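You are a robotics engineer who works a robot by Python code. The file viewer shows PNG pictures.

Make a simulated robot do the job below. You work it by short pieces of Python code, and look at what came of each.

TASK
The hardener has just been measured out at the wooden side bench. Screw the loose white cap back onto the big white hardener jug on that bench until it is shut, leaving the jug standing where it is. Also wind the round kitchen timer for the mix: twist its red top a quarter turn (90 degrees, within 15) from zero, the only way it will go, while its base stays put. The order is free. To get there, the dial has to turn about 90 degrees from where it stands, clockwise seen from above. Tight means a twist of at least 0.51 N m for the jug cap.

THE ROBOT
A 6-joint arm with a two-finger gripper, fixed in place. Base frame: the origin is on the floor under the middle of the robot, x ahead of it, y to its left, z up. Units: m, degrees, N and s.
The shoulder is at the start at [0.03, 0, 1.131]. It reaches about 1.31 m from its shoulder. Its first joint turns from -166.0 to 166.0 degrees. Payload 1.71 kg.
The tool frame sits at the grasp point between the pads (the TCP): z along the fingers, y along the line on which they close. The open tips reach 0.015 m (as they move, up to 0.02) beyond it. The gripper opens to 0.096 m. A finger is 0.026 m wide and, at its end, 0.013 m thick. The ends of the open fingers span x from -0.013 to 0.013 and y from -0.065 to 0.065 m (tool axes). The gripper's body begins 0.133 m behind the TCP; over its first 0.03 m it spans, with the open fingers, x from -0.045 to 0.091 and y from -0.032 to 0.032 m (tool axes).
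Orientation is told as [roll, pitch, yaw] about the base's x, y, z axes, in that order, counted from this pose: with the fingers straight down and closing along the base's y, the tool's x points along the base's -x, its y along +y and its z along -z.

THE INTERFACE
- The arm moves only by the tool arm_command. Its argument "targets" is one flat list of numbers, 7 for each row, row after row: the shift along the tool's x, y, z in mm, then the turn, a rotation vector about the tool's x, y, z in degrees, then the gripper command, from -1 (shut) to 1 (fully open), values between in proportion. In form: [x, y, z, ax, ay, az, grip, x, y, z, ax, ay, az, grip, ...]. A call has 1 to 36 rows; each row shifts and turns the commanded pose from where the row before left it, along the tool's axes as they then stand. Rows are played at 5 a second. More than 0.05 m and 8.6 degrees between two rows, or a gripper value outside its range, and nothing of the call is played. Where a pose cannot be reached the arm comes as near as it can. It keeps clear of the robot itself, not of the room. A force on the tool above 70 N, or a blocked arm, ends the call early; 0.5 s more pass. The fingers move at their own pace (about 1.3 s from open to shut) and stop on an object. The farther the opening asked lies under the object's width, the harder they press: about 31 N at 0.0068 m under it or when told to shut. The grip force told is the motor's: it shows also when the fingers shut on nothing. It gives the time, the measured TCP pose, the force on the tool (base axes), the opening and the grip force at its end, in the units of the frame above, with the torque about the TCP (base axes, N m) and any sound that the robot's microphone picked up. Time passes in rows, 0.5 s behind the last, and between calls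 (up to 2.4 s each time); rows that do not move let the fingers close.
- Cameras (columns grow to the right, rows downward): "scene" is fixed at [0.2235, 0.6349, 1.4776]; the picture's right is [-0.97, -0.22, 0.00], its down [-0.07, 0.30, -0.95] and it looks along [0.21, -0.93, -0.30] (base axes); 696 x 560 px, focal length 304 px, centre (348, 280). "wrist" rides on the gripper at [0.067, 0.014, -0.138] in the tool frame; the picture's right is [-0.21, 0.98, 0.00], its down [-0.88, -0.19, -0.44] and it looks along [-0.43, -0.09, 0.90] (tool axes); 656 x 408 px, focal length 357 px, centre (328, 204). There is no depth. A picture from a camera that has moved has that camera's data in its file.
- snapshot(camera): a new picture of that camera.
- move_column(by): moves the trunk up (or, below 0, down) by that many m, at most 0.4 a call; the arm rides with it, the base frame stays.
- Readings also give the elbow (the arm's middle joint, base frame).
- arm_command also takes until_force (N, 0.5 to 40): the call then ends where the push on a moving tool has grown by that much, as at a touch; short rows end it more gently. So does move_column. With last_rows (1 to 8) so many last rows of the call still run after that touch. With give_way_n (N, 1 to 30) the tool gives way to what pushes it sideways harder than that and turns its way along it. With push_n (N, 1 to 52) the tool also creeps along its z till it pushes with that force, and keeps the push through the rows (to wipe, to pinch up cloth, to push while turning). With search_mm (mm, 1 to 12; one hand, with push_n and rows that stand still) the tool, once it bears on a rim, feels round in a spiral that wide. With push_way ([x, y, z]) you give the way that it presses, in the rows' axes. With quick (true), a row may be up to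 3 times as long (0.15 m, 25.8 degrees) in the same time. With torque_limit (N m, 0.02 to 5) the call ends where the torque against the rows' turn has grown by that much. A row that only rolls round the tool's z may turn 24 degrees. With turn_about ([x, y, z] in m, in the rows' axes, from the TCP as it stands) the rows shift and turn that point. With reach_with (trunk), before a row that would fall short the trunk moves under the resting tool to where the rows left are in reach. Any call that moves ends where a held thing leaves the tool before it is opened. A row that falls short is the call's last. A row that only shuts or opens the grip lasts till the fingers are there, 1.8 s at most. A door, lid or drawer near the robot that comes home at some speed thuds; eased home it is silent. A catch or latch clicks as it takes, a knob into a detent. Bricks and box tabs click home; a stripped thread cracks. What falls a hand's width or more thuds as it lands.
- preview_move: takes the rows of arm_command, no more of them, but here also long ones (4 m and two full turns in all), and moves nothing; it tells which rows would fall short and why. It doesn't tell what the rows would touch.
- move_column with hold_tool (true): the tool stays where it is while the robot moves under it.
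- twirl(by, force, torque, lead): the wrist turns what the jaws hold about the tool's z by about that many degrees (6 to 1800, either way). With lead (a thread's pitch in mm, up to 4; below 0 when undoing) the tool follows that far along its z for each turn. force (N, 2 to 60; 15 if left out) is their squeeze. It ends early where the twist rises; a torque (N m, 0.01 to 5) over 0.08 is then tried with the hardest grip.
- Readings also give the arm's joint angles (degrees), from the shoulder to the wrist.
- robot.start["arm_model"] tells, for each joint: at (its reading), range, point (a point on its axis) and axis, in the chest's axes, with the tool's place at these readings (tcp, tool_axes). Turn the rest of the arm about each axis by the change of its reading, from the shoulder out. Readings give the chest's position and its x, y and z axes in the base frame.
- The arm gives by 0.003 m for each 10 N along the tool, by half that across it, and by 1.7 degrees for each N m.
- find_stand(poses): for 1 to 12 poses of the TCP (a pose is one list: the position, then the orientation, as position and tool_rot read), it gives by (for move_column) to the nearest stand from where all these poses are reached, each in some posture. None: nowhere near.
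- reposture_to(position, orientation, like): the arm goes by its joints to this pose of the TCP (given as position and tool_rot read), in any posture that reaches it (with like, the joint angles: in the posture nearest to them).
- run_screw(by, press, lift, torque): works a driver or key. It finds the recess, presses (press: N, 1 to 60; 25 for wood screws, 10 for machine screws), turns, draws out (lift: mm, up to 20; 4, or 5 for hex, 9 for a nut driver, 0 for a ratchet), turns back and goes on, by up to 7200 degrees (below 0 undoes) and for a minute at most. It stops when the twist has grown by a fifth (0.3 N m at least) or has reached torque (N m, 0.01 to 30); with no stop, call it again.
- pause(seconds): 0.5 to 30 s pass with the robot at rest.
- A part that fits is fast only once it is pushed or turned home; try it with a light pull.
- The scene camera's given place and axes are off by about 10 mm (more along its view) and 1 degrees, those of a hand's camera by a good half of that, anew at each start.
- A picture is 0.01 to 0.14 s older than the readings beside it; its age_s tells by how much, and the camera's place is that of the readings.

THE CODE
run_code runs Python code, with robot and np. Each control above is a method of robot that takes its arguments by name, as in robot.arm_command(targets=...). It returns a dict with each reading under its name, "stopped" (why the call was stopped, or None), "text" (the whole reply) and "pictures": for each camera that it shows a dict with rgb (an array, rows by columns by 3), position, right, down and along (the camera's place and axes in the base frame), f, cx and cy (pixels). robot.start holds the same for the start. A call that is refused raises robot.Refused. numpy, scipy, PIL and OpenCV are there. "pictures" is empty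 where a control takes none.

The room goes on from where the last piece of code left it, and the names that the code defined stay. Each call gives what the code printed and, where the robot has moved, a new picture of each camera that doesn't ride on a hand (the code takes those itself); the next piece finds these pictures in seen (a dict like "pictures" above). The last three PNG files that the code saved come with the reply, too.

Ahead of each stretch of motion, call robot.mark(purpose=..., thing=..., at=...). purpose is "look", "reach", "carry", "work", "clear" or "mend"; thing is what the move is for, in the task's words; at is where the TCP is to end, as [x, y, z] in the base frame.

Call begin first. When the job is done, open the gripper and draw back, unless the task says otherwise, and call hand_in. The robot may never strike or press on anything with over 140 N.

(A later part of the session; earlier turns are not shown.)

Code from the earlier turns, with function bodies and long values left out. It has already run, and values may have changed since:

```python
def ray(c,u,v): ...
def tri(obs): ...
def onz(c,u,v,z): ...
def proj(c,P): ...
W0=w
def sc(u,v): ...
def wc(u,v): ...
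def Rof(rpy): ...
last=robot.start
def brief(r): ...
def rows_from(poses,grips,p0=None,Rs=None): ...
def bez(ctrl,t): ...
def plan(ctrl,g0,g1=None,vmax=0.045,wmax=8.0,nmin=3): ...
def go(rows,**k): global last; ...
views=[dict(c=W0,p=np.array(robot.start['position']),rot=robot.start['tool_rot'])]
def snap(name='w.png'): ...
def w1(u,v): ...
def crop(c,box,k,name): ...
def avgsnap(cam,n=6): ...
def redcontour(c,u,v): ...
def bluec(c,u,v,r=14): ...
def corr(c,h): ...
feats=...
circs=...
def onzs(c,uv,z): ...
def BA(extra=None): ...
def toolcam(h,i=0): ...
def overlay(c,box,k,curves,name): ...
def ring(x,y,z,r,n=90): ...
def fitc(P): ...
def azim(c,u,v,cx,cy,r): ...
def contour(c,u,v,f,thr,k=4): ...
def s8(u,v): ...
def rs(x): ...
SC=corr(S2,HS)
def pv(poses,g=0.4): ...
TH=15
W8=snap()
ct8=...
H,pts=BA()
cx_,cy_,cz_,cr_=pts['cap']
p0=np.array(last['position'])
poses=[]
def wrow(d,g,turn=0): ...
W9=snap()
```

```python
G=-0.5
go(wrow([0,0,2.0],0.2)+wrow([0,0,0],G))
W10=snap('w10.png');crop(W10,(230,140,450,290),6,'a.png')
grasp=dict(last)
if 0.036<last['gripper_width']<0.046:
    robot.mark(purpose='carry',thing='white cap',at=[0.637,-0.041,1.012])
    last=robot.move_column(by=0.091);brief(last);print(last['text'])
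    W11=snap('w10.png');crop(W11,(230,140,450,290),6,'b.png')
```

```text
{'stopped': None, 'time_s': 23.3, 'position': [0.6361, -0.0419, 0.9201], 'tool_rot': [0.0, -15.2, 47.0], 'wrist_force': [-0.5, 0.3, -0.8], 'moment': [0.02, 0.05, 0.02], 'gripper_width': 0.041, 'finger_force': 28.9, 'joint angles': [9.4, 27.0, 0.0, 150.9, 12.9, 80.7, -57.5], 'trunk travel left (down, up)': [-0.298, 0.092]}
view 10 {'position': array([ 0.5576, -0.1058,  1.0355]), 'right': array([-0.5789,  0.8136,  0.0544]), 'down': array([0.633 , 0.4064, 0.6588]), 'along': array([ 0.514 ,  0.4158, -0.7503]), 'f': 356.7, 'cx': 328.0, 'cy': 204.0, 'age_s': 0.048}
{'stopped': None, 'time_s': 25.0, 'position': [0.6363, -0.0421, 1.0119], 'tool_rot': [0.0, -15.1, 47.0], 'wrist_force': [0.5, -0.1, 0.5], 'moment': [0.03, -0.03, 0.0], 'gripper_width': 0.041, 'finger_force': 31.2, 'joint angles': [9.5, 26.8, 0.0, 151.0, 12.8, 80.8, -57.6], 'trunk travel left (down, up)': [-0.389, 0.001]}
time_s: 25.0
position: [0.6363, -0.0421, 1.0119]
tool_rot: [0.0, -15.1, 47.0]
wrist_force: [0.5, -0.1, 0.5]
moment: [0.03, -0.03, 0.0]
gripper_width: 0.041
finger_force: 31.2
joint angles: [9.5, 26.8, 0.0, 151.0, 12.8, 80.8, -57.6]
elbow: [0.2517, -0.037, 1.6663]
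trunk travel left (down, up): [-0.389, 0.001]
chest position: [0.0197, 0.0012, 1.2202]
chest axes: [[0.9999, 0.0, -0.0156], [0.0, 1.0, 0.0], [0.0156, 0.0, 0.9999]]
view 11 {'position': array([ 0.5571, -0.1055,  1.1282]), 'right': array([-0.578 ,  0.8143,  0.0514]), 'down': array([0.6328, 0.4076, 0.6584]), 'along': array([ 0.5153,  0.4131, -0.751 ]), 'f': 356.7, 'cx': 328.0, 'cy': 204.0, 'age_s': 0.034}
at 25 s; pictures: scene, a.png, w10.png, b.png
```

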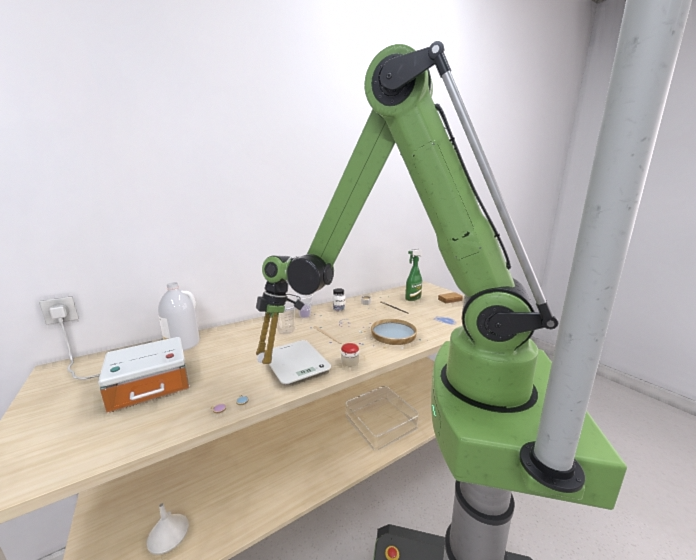

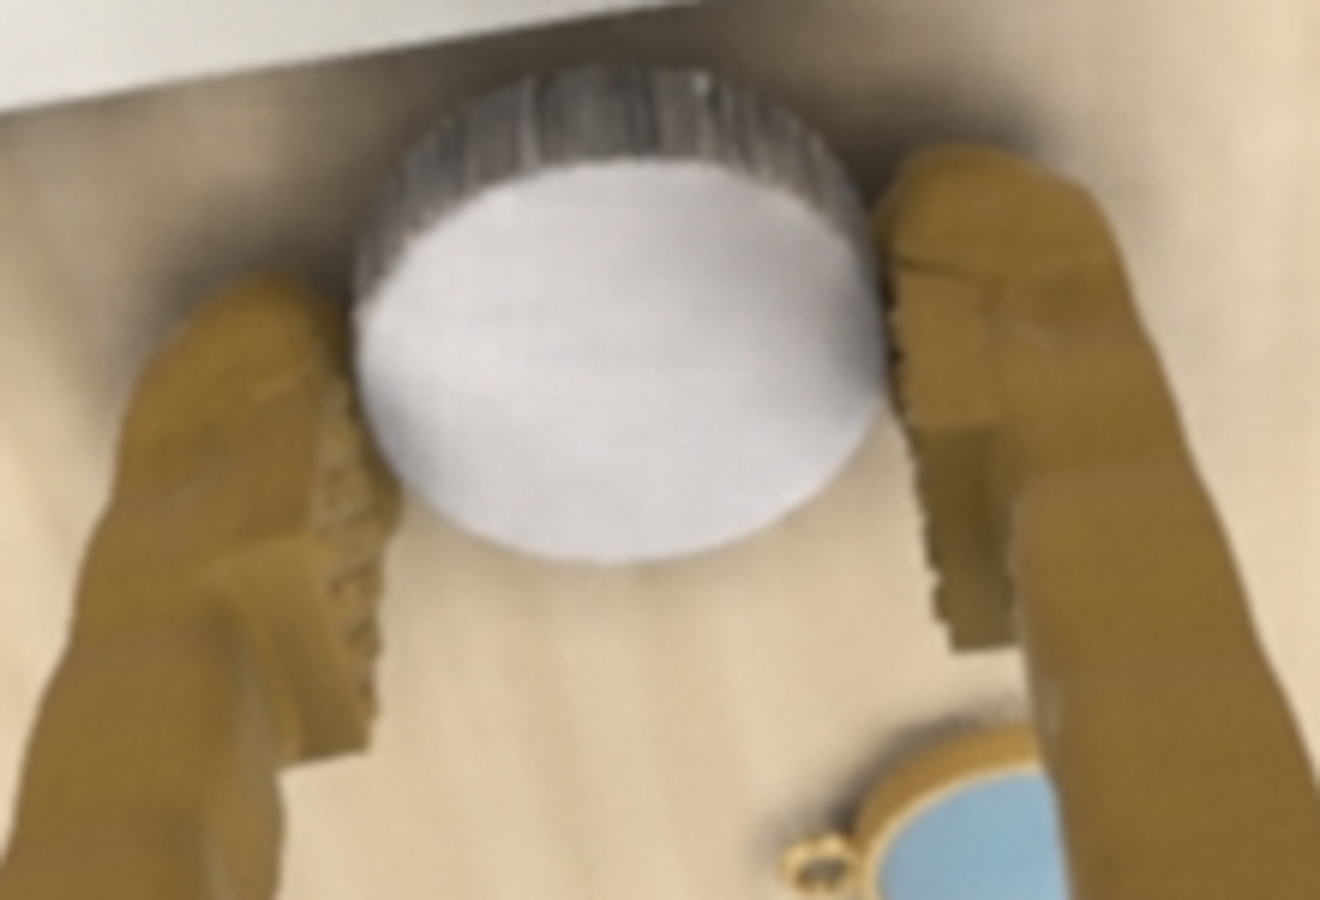

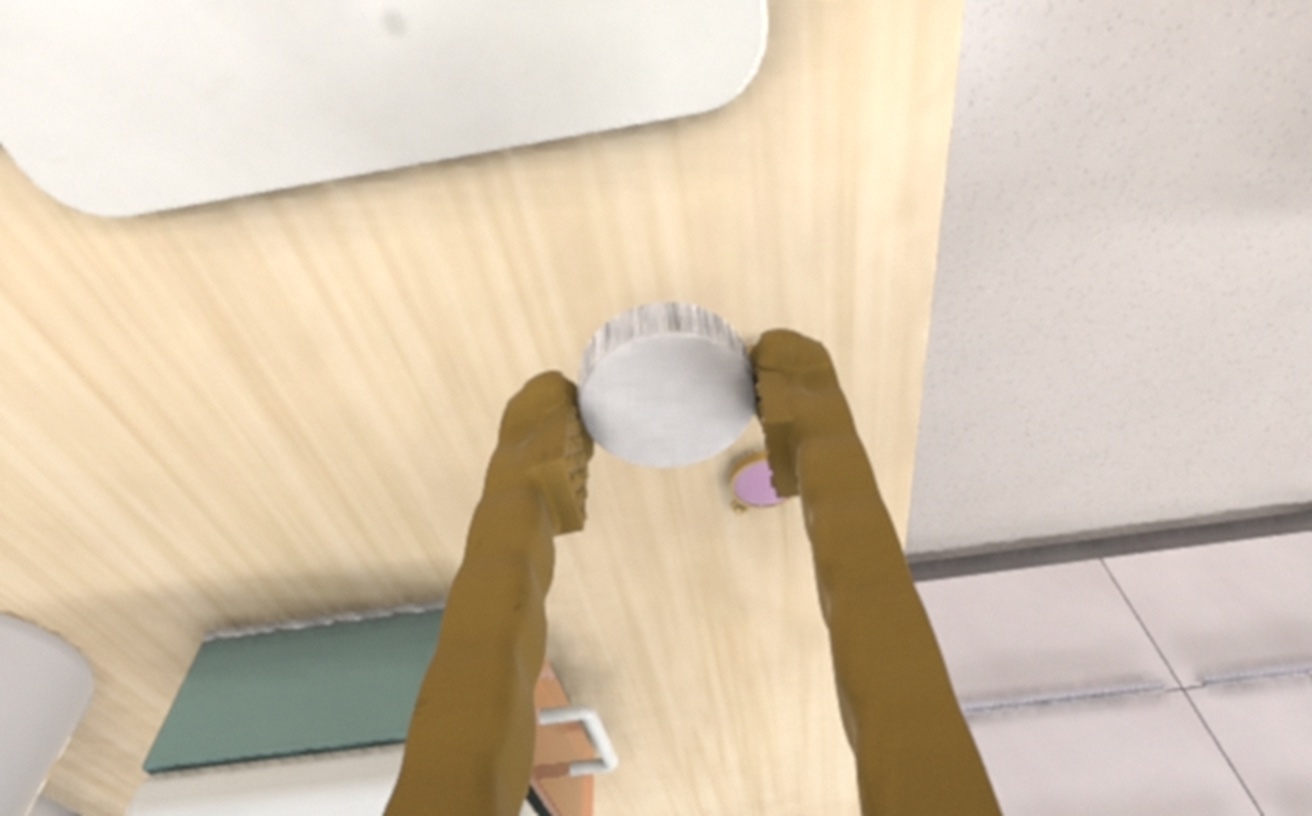

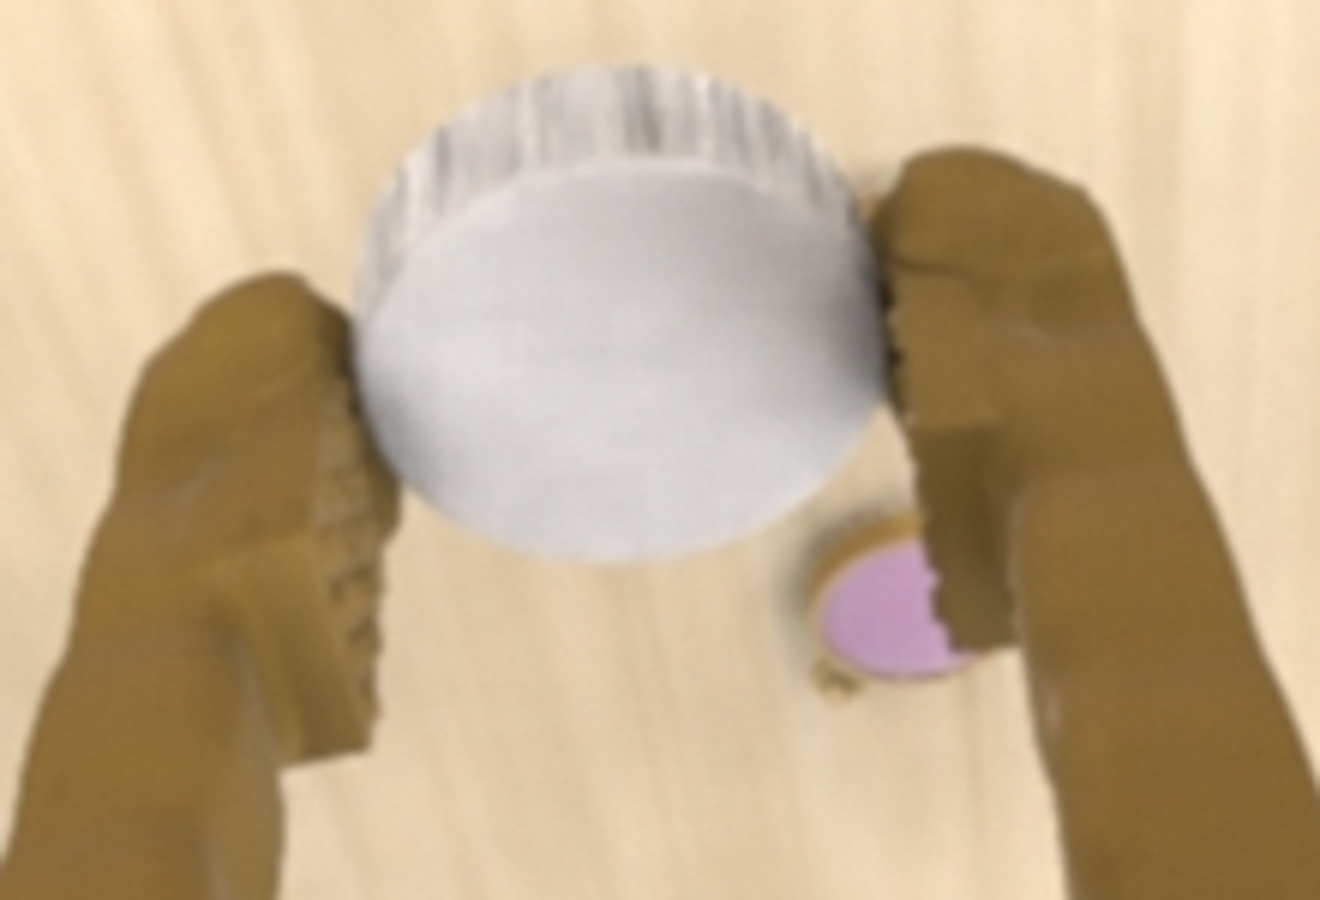

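```python
def camat(P):
    T=toolcam(H,2);R=Rof(P[3:]);d=dict(T)
    d.update(position=np.array(P[:3])+R@T['position'],right=R@T['right'],down=R@T['down'],along=R@T['along']);return d
N=np.array([1.063,-0.192,1.139])
for P in ([0.97,-0.16,1.19,0,-15,50],[1.0,-0.17,1.19,0,-15,50],[1.02,-0.185,1.19,0,-15,50],[1.03,-0.19,1.19,0,-15,50],[1.063,-0.192,1.185,0,-15,50]):
    print(P,proj(camat(P),N)*2)
ctrl=[[0.72,-0.07,1.17,0,-TH,48],[0.86,-0.12,1.2,0,-TH,49],[0.955,-0.15,1.195,0,-TH,50]]
print(proj(camat(ctrl[-1]),N)*2)
rows=plan(ctrl,G,vmax=0.045)
t=robot.preview_move(targets=rows)['text'];print(t)
if t.startswith('every'):
    robot.mark(purpose='carry',thing='white cap',at=[1.063,-0.192,1.15])
    go(rows);W12=snap()
```

```text
[0.97, -0.16, 1.19, 0, -15, 50] [401.209  445.6677]
[1.0, -0.17, 1.19, 0, -15, 50] [474.78   403.4101]
[1.02, -0.185, 1.19, 0, -15, 50] [551.0809 385.8374]
[1.03, -0.19, 1.19, 0, -15, 50] [583.3235 372.9658]
[1.063, -0.192, 1.185, 0, -15, 50] [657.623  312.1257]
[356.4836 448.5187]
every row is in reach
{'stopped': None, 'time_s': 28.2, 'position': [0.9557, -0.1506, 1.197], 'tool_rot': [-0.1, -15.0, 50.1], 'wrist_force': [-0.9, 0.7, -0.9], 'moment': [0.0, 0.03, 0.02], 'gripper_width': 0.041, 'finger_force': 30.7, 'joint angles': [13.1, 43.2, 0.0, 106.6, 13.7, 82.4, -64.2], 'trunk travel left (down, up)': [-0.389, 0.001]}
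view 12 {'position': array([ 0.8792, -0.2166,  1.3118]), 'right': array([-0.6225,  0.7808,  0.0535]), 'down': array([0.6111, 0.4423, 0.6565]), 'along': array([ 0.4889,  0.4413, -0.7524]), 'f': 356.7, 'cx': 328.0, 'cy': 204.0, 'age_s': 0.048}
at 28 s; pictures: scene, w.png
```

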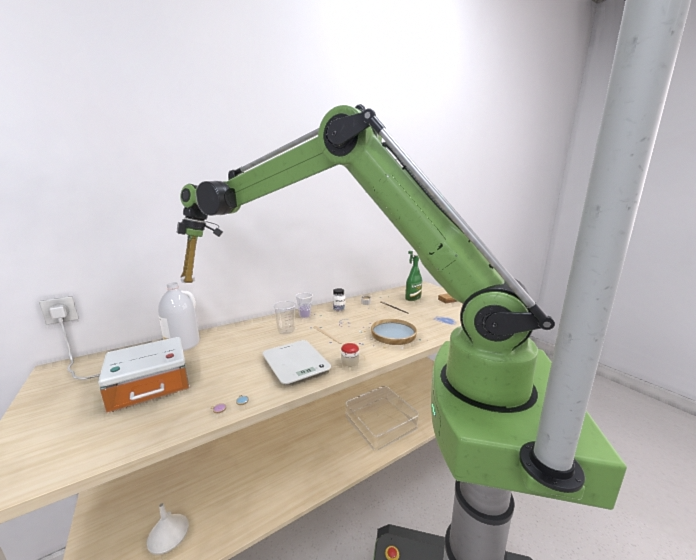

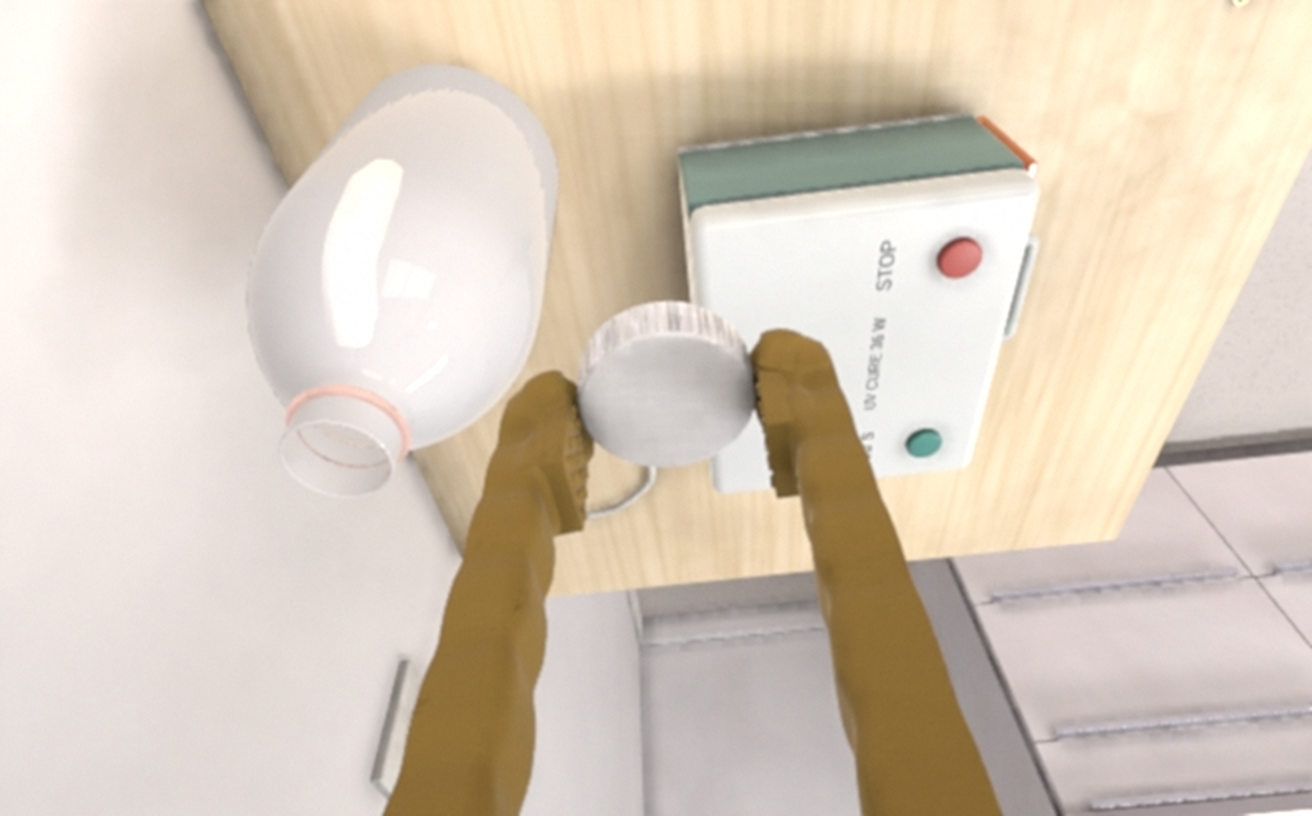

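```python
W12=avgsnap('wrist');views[12]['c']=W12
def cropc(c,box,k,name,lo=150,hi=255):
    a=np.clip((c['rgb'].astype(float)-lo)/(hi-lo)*255,0,255).astype(np.uint8);crop(dict(rgb=a),box,k,name)
cropc(W12,(125,180,220,260),12,'a.png',160,245)
print(tri([(corr(W12,H),168,228.5),(SC,172.4,283.9)]))
print(tri([(corr(W12,H),479.7,128.7),(corr(W0,H),300.7,378.5)]))
```

```text
(array([ 1.0702, -0.1952,  1.1377]), [0.002, 0.002])
(array([0.9088, 0.0167, 1.0035]), [0.0002, 0.0002])
at 28 s; pictures: a.png
```

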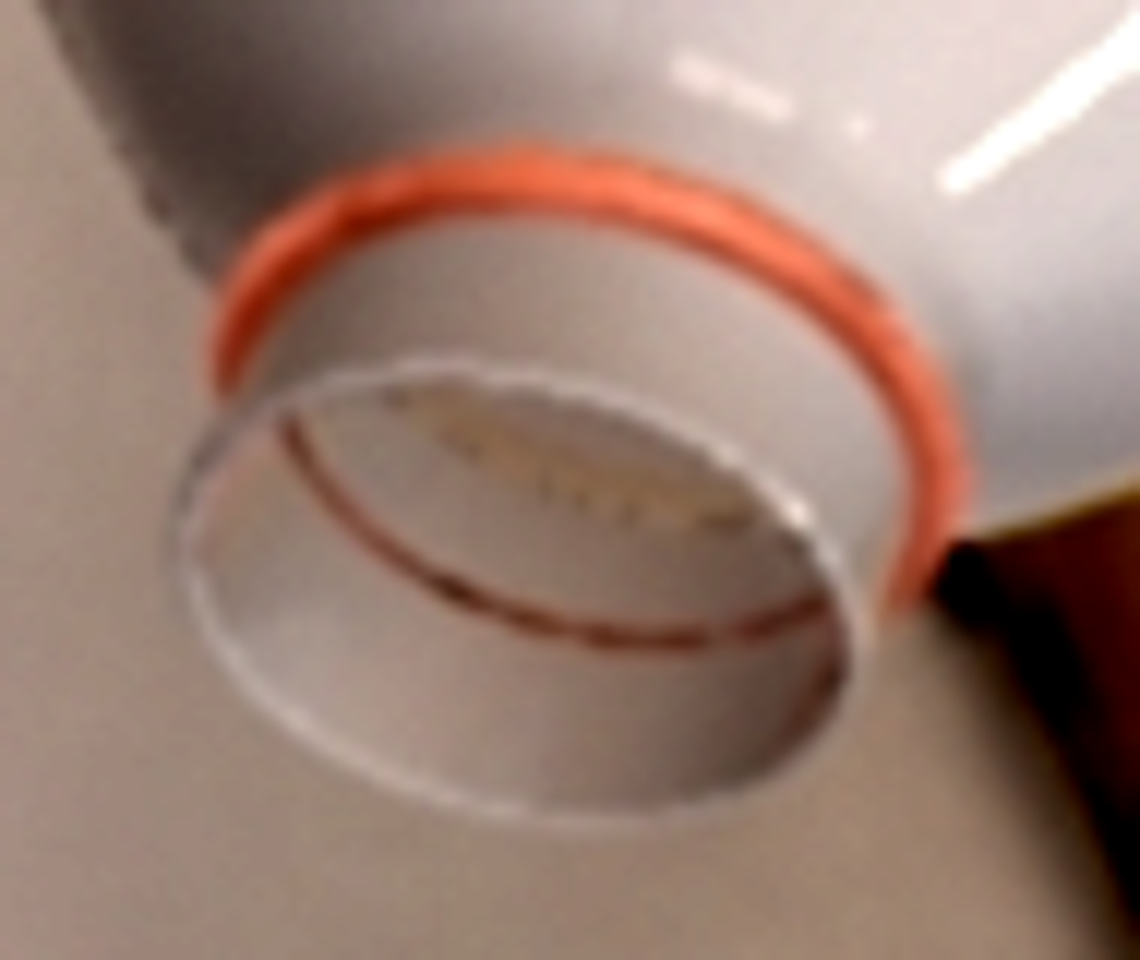

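```python
rim12=np.array([[450,367],[600,397],[725,457],[800,520],[860,635],[835,725],[740,795],[590,820],[440,795],[300,725],[210,630],[188,550],[215,465],[330,385]])/12+[125,180]
for z in (1.13,1.135,1.14,1.145,1.15): print(z,fitc(onzs(corr(W12,H),rim12,z)[0]))
base=np.array([[378,86],[400,72],[440,65],[480,73],[520,100],[545,135],[556,175]])/2
for z in (0.903,0.91): print(fitc(onzs(corr(W12,H),base,z)[0]))
print('wall',onz(corr(W12,H),102,2,0.902),onz(corr(W12,H),232,275,0.902))
J=np.array([1.068,-0.195])
for yaw,z in ((50,1.19),(50,1.18),(45,1.19),(55,1.16)):
    print(yaw,z,pv([[*J,z,0,-TH,yaw]]+[[*J,1.155,0,-TH,y] for y in (50,30,0,-30,-60,-70,-80)],G))
```

```text
1.13 [ 1.0833 -0.1917  0.019 ]
1.135 [ 1.0777 -0.1926  0.0185]
1.14 [ 1.0721 -0.1935  0.0179]
1.145 [ 1.0665 -0.1943  0.0174]
1.15 [ 1.0609 -0.1952  0.0169]
[ 1.0696 -0.1946  0.0584]
[ 1.0663 -0.195   0.0574]
wall [ 1.0697 -0.3351  0.902 ] [ 1.3815 -0.017   0.902 ]
50 1.19 every row is in reach
50 1.18 every row is in reach
45 1.19 every row is in reach
55 1.16 every row is in reach
at 28 s; pictures: scene
```

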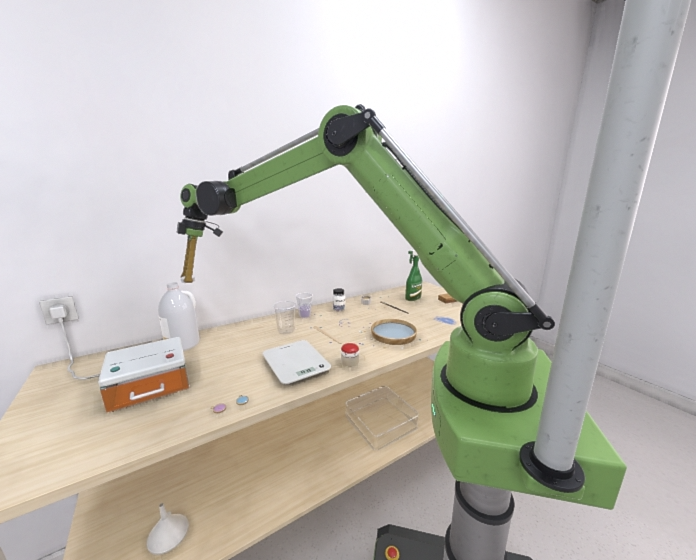

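```python
rows=plan([[1.068,-0.194,1.191,0,-15.1,50]],G,vmax=0.03)
go(rows);W13=snap();W13=avgsnap('wrist');views[13]['c']=W13
cropc(W13,(270,95,400,205),9,'a.png',120,250)
S13=avgsnap('scene');crop(S13,(140,250,210,320),14,'b.png')
```

```text
{'stopped': None, 'time_s': 30.5, 'position': [1.0681, -0.193, 1.1916], 'tool_rot': [-0.1, -15.0, 50.1], 'wrist_force': [-0.4, 0.3, -0.6], 'moment': [-0.03, -0.03, -0.02], 'gripper_width': 0.041, 'finger_force': 30.6, 'joint angles': [14.0, 62.5, 0.0, 90.3, 13.8, 82.7, -65.1], 'trunk travel left (down, up)': [-0.389, 0.001]}
view 13 {'position': array([ 0.9912, -0.2598,  1.307 ]), 'right': array([-0.6238,  0.7797,  0.0534]), 'down': array([0.6102, 0.4432, 0.6567]), 'along': array([ 0.4883,  0.4423, -0.7523]), 'f': 356.7, 'cx': 328.0, 'cy': 204.0, 'age_s': 0.039}
at 31 s; pictures: scene, w.png, a.png, b.png
```

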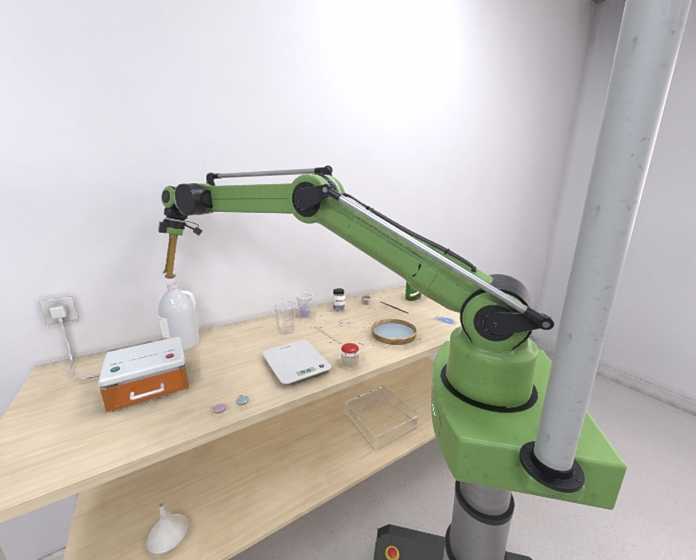

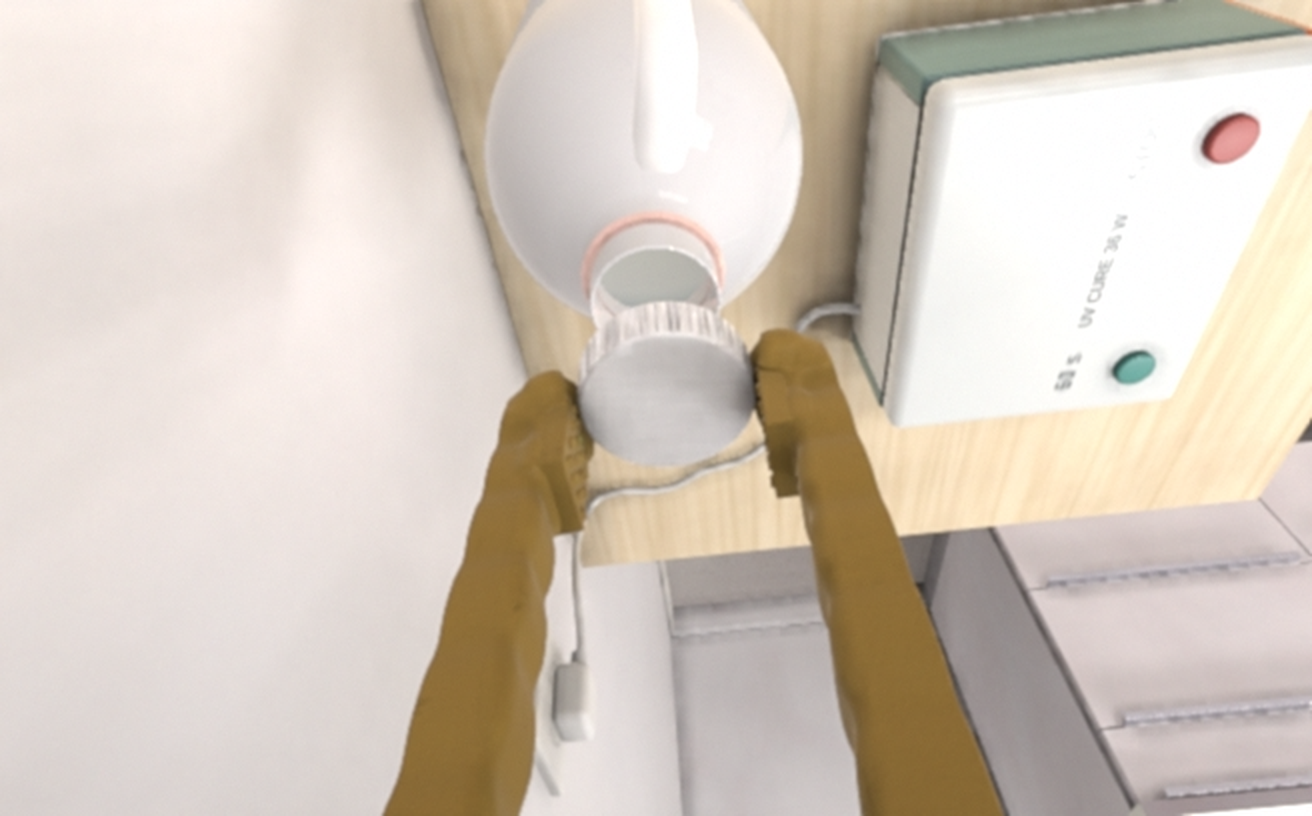

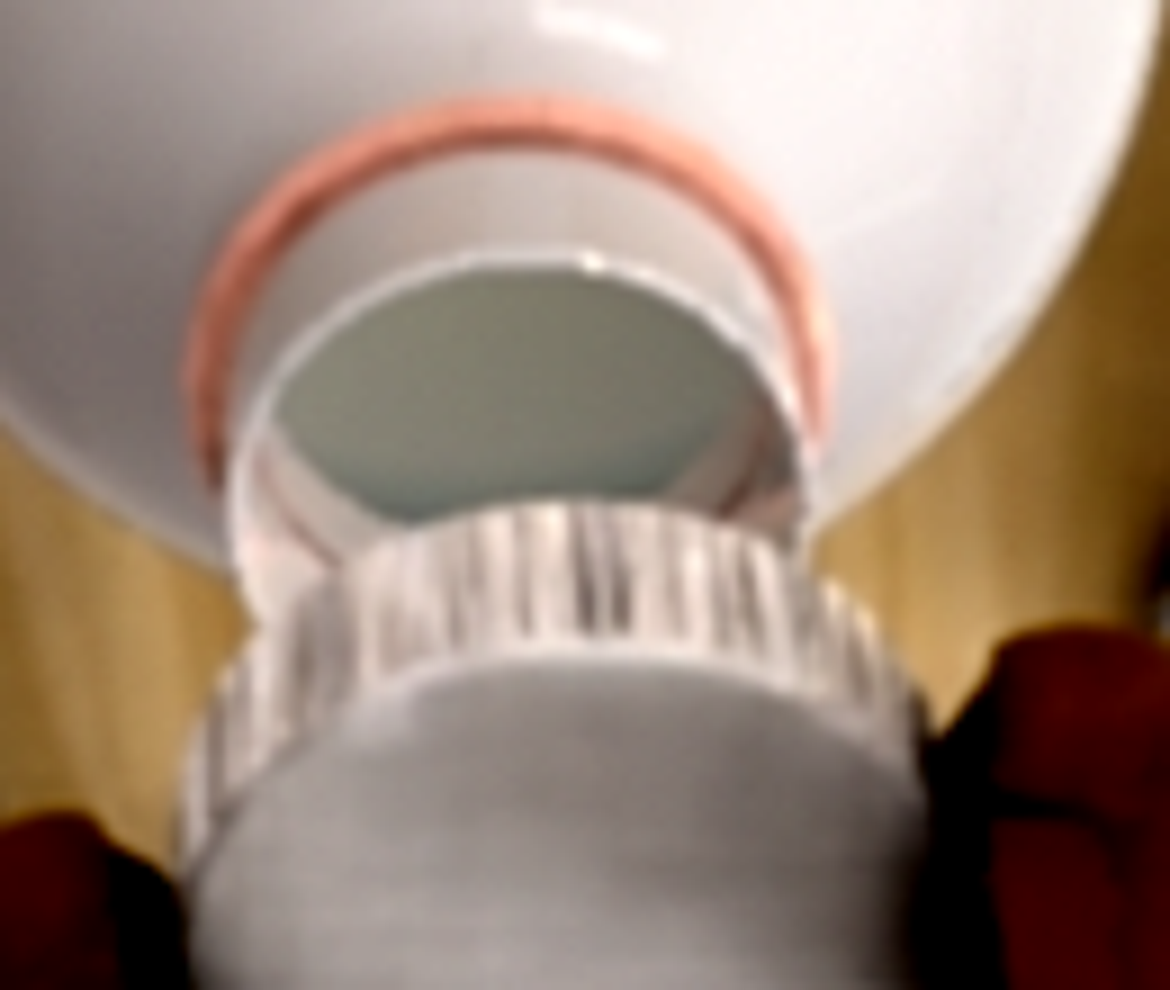

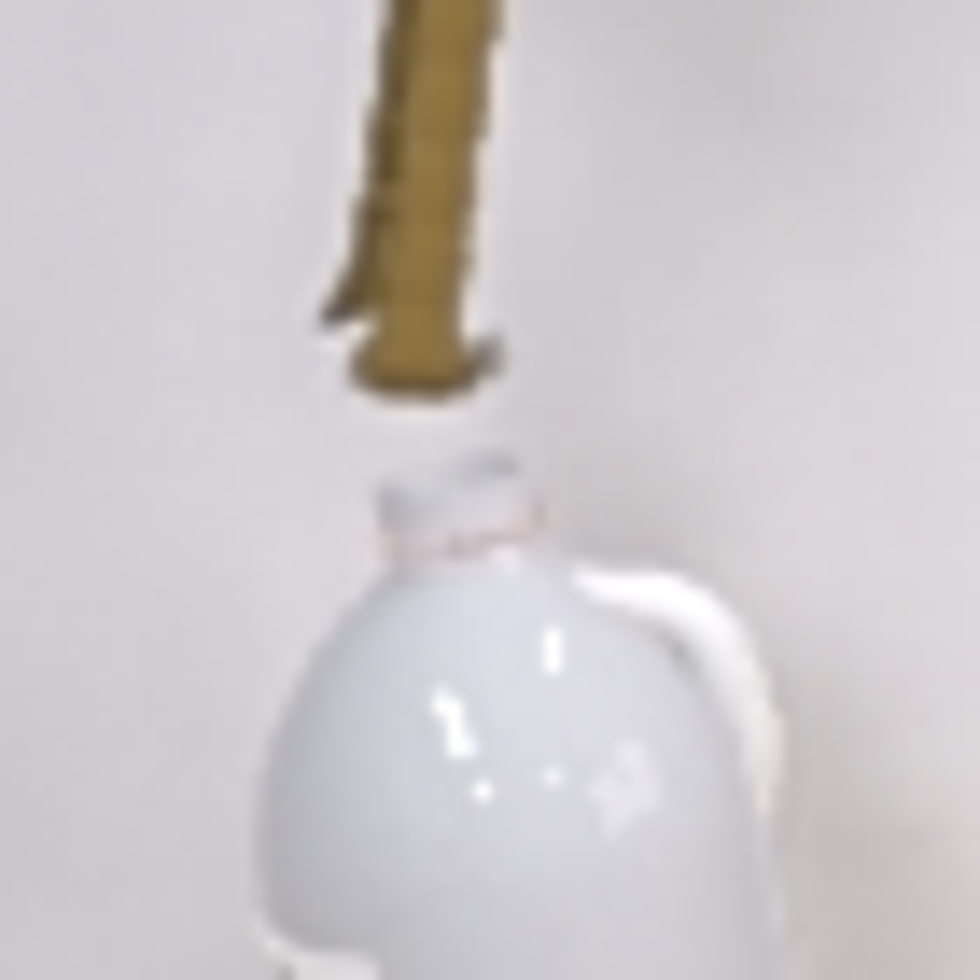

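```python
rim13=np.array([[250,590],[236,520],[243,450],[275,380],[335,315],[420,270],[520,255],[592,261],[670,287],[740,338],[790,410],[812,490]])/9+[270,95]
C13=corr(W13,H)
for z in (1.135,1.14,1.143,1.146,1.15): print(z,fitc(onzs(corr(W12,H),rim12,z)[0]),fitc(onzs(C13,rim13,z)[0]))
print(tri([(corr(W12,H),479.7,128.7),(C13,616,69.5)]),tri([(corr(W12,H),462,221.5),(C13,567.5,184)]))
captop=np.array([[630,157],[740,175],[830,235],[884,345],[850,445],[750,530],[615,563],[480,535],[390,460],[360,360],[395,265],[500,183]])/6+[230,140]
q=fitc(onzs(corr(W10,H),captop,pts['cap'][2])[0]);print('cap on bench',q)
C10=corr(W10,H);B=lambda c:np.array([c['right'],c['down'],c['along']])
capc=B(C10)@(np.array([q[0],q[1],pts['cap'][2]])-C10['position']);capn=B(C10)@np.array([0,0,1.])
print('cap top now',C13['position']+B(C13).T@capc,B(C13).T@capn)
print(azim(C13,270+520/9,95+150/9,1.069,-0.194,0.018))
```

```text
1.135 [ 1.0777 -0.1926  0.0185] [ 1.07   -0.1895  0.0185]
1.14 [ 1.0721 -0.1935  0.0179] [ 1.0676 -0.1917  0.018 ]
1.143 [ 1.0687 -0.194   0.0176] [ 1.0662 -0.193   0.0177]
1.146 [ 1.0653 -0.1945  0.0173] [ 1.0648 -0.1943  0.0174]
1.15 [ 1.0609 -0.1952  0.0169] [ 1.0629 -0.1961  0.0169]
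(array([0.9089, 0.0163, 1.0051]), [0.0004, 0.0004]) (array([1.0003, 0.1083, 1.0049]), [0.0005, 0.0005])
cap on bench [ 0.6354 -0.0431  0.0202]
cap top now [ 1.0652 -0.1931  1.1869] [0.0017 0.0025 1.    ]
(-151.0, 1.1268)
at 31 s; pictures: none, as the robot has not moved
```

```python
p0=np.array(last['position'])
tg=p0+[-0.0004,-0.0012,-0.022]
rows=plan([list(tg)+[0,-15.15,50]],G,vmax=0.008)
go(rows);W14=snap();W14=avgsnap('wrist');views[14]['c']=W14
C14=corr(W14,H)
def capnow(C):return C['position']+B(C).T@capc,B(C).T@capn
print(capnow(C14))
cropc(W14,(270,110,400,220),9,'a.png',120,250)
def redring(c,box):
    a=c['rgb'].astype(float);f=(a[...,0]-a[...,1])-1.0*np.abs(a[...,1]-a[...,2])
    m=np.zeros(f.shape,bool);m[box[1]:box[3],box[0]:box[2]]=f[box[1]:box[3],box[0]:box[2]]>18
    return np.argwhere(m)[:,::-1]+0.5
rr=[(corr(W12,H),redring(W12,(138,188,210,216))),(C13,redring(W13,(285,100,370,140))),(C14,redring(W14,(280,115,380,160)))]
for z in (1.128,1.131,1.134): print(z,[(len(r),fitc(onzs(c,r,z)[0])) for c,r in rr])
```

```text
{'stopped': None, 'time_s': 31.7, 'position': [1.067, -0.1947, 1.1687], 'tool_rot': [-0.1, -15.0, 50.1], 'wrist_force': [-0.1, 0.3, 0.9], 'moment': [0.02, -0.02, 0.01], 'gripper_width': 0.041, 'finger_force': 31.4, 'joint angles': [14.1, 62.5, 0.0, 92.9, 13.8, 82.7, -65.3], 'trunk travel left (down, up)': [-0.389, 0.001]}
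view 14 {'position': array([ 0.9914, -0.263 ,  1.2843]), 'right': array([-0.624 ,  0.7795,  0.0535]), 'down': array([0.6092, 0.4426, 0.658 ]), 'along': array([ 0.4894,  0.4433, -0.751 ]), 'f': 356.7, 'cx': 328.0, 'cy': 204.0, 'age_s': 0.026}
(array([ 1.0655, -0.1961,  1.1644]), array([0.0002, 0.0014, 0.9999]))
1.128 [(359, array([ 1.0693, -0.1944,  0.0188])), (503, array([ 1.0669, -0.1928,  0.0194])), (498, array([ 1.0678, -0.1939,  0.0196]))]
1.131 [(359, array([ 1.0662, -0.1948,  0.0185])), (503, array([ 1.0656, -0.194 ,  0.0191])), (498, array([ 1.0663, -0.1953,  0.0192]))]
1.134 [(359, array([ 1.0631, -0.1953,  0.0182])), (503, array([ 1.0643, -0.1952,  0.0188])), (498, array([ 1.0648, -0.1967,  0.0189]))]
at 32 s; pictures: scene, w.png, a.png
```

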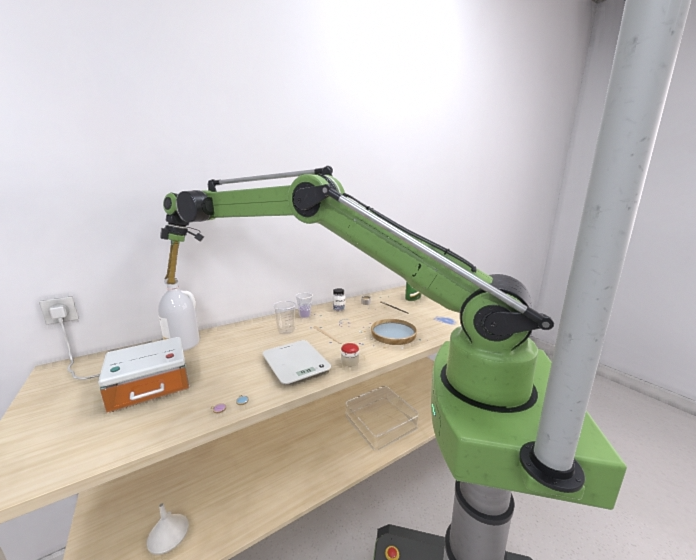

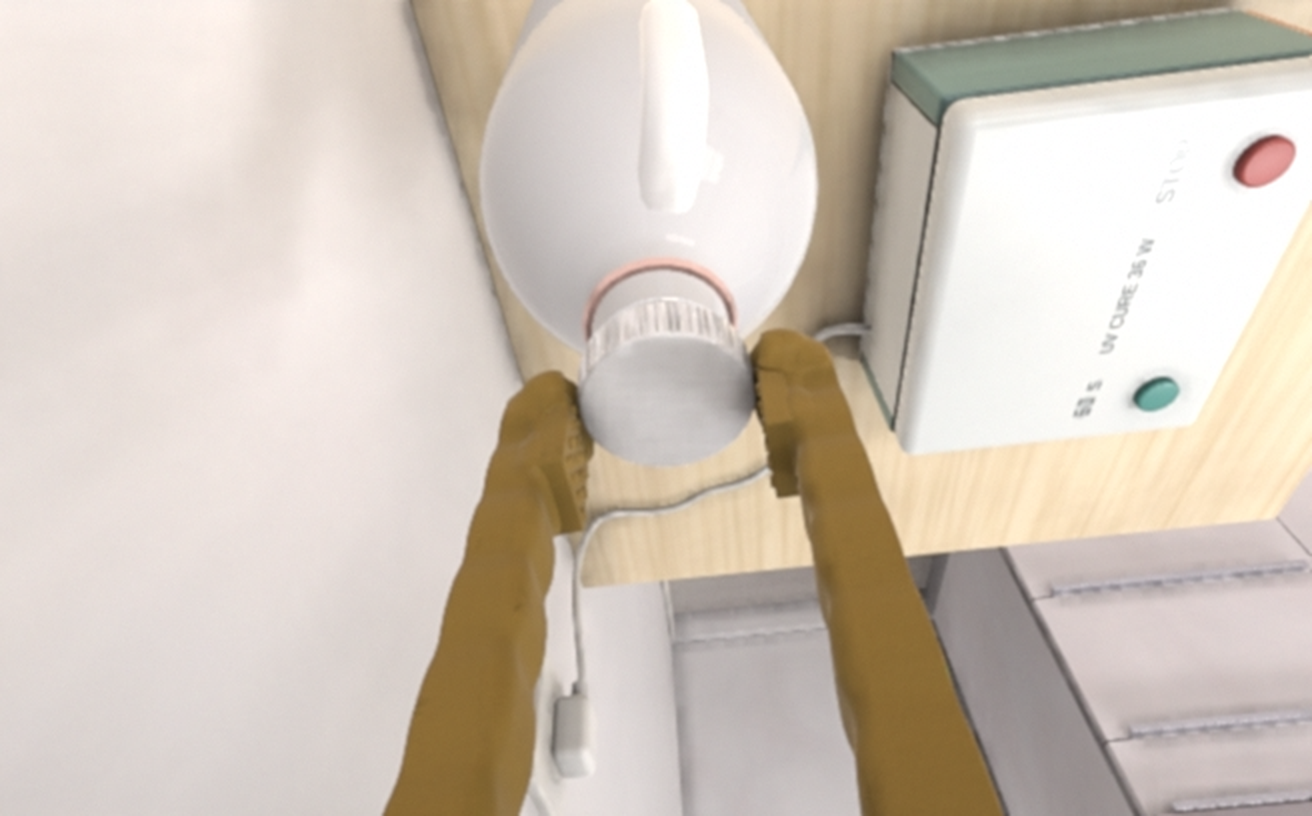

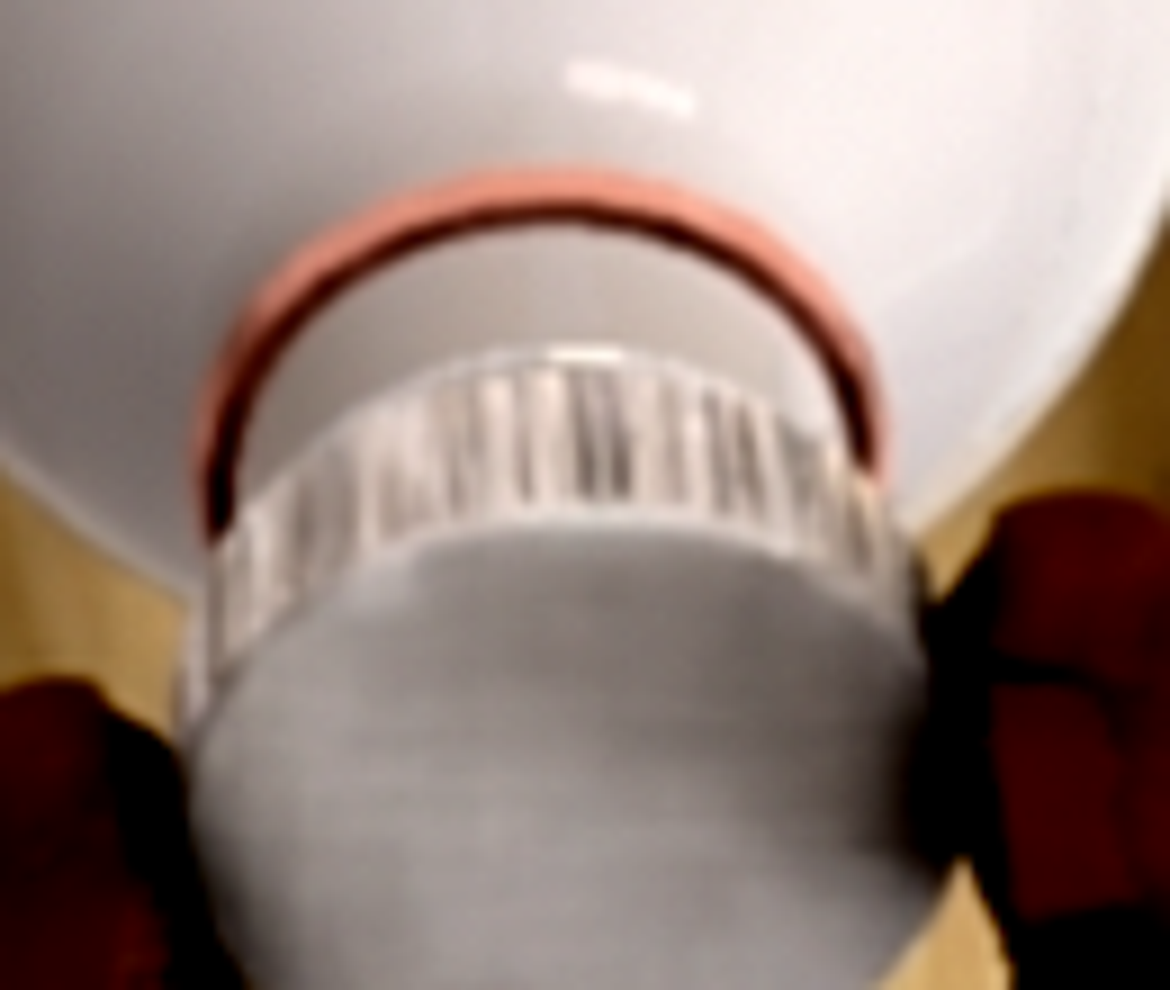

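```python
go(wrow([0.1,0.1,-2],G)*2+wrow([0,0,-1.2],G)*13,until_force=4);print(last['text'])
W15=snap();C15=corr(W15,H);print(capnow(C15))
cropc(W15,(270,125,400,245),9,'a.png',120,250)
r=redring(W15,(280,115,380,170));print(fitc(onzs(C15,r,1.132)[0]))
```

```text
{'stopped': "stopped in row 4: the force on the tool changed by as much as was asked; the commanded pose now lies on the row's line, as far along as the tool got", 'time_s': 32.9, 'position': [1.0659, -0.193, 1.1646], 'tool_rot': [-0.2, -15.0, 50.1], 'wrist_force': [0.5, -1.4, 1.0], 'moment': [-0.03, -0.04, -0.02], 'gripper_width': 0.041, 'finger_force': 31.0, 'joint angles': [14.1, 62.3, 0.0, 93.7, 13.8, 82.6, -65.2], 'trunk travel left (down, up)': [-0.389, 0.001]}
time_s: 32.9
position: [1.0659, -0.193, 1.1646]
tool_rot: [-0.2, -15.0, 50.1]
wrist_force: [0.5, -1.4, 1.0]
moment: [-0.03, -0.04, -0.02]
gripper_width: 0.041
finger_force: 31.0
joint angles: [14.1, 62.3, 0.0, 93.7, 13.8, 82.6, -65.2]
elbow: [0.4589, -0.1072, 1.4545]
joints allow a turn about the tool's z of: [230.0, -100.0]
trunk travel left (down, up): [-0.389, 0.001]
chest position: [0.0195, -0.0004, 1.2207]
chest axes: [[0.9999, 0.0, -0.0159], [0.0, 1.0, 0.0], [0.0159, 0.0, 0.9999]]
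stopped in row 4: the force on the tool changed by as much as was asked; the commanded pose now lies on the row's line, as far along as the tool got
view 15 {'position': array([ 0.9901, -0.2612,  1.2811]), 'right': array([-0.6236,  0.7799,  0.0523]), 'down': array([0.6099, 0.4435, 0.6567]), 'along': array([ 0.489 ,  0.4414, -0.7523]), 'f': 356.7, 'cx': 328.0, 'cy': 204.0, 'age_s': 0.024}
(array([ 1.0642, -0.1946,  1.161 ]), array([0.001 , 0.0034, 0.9999]))
[ 1.0661 -0.1952  0.0194]
at 33 s; pictures: scene, w.png, a.png
```

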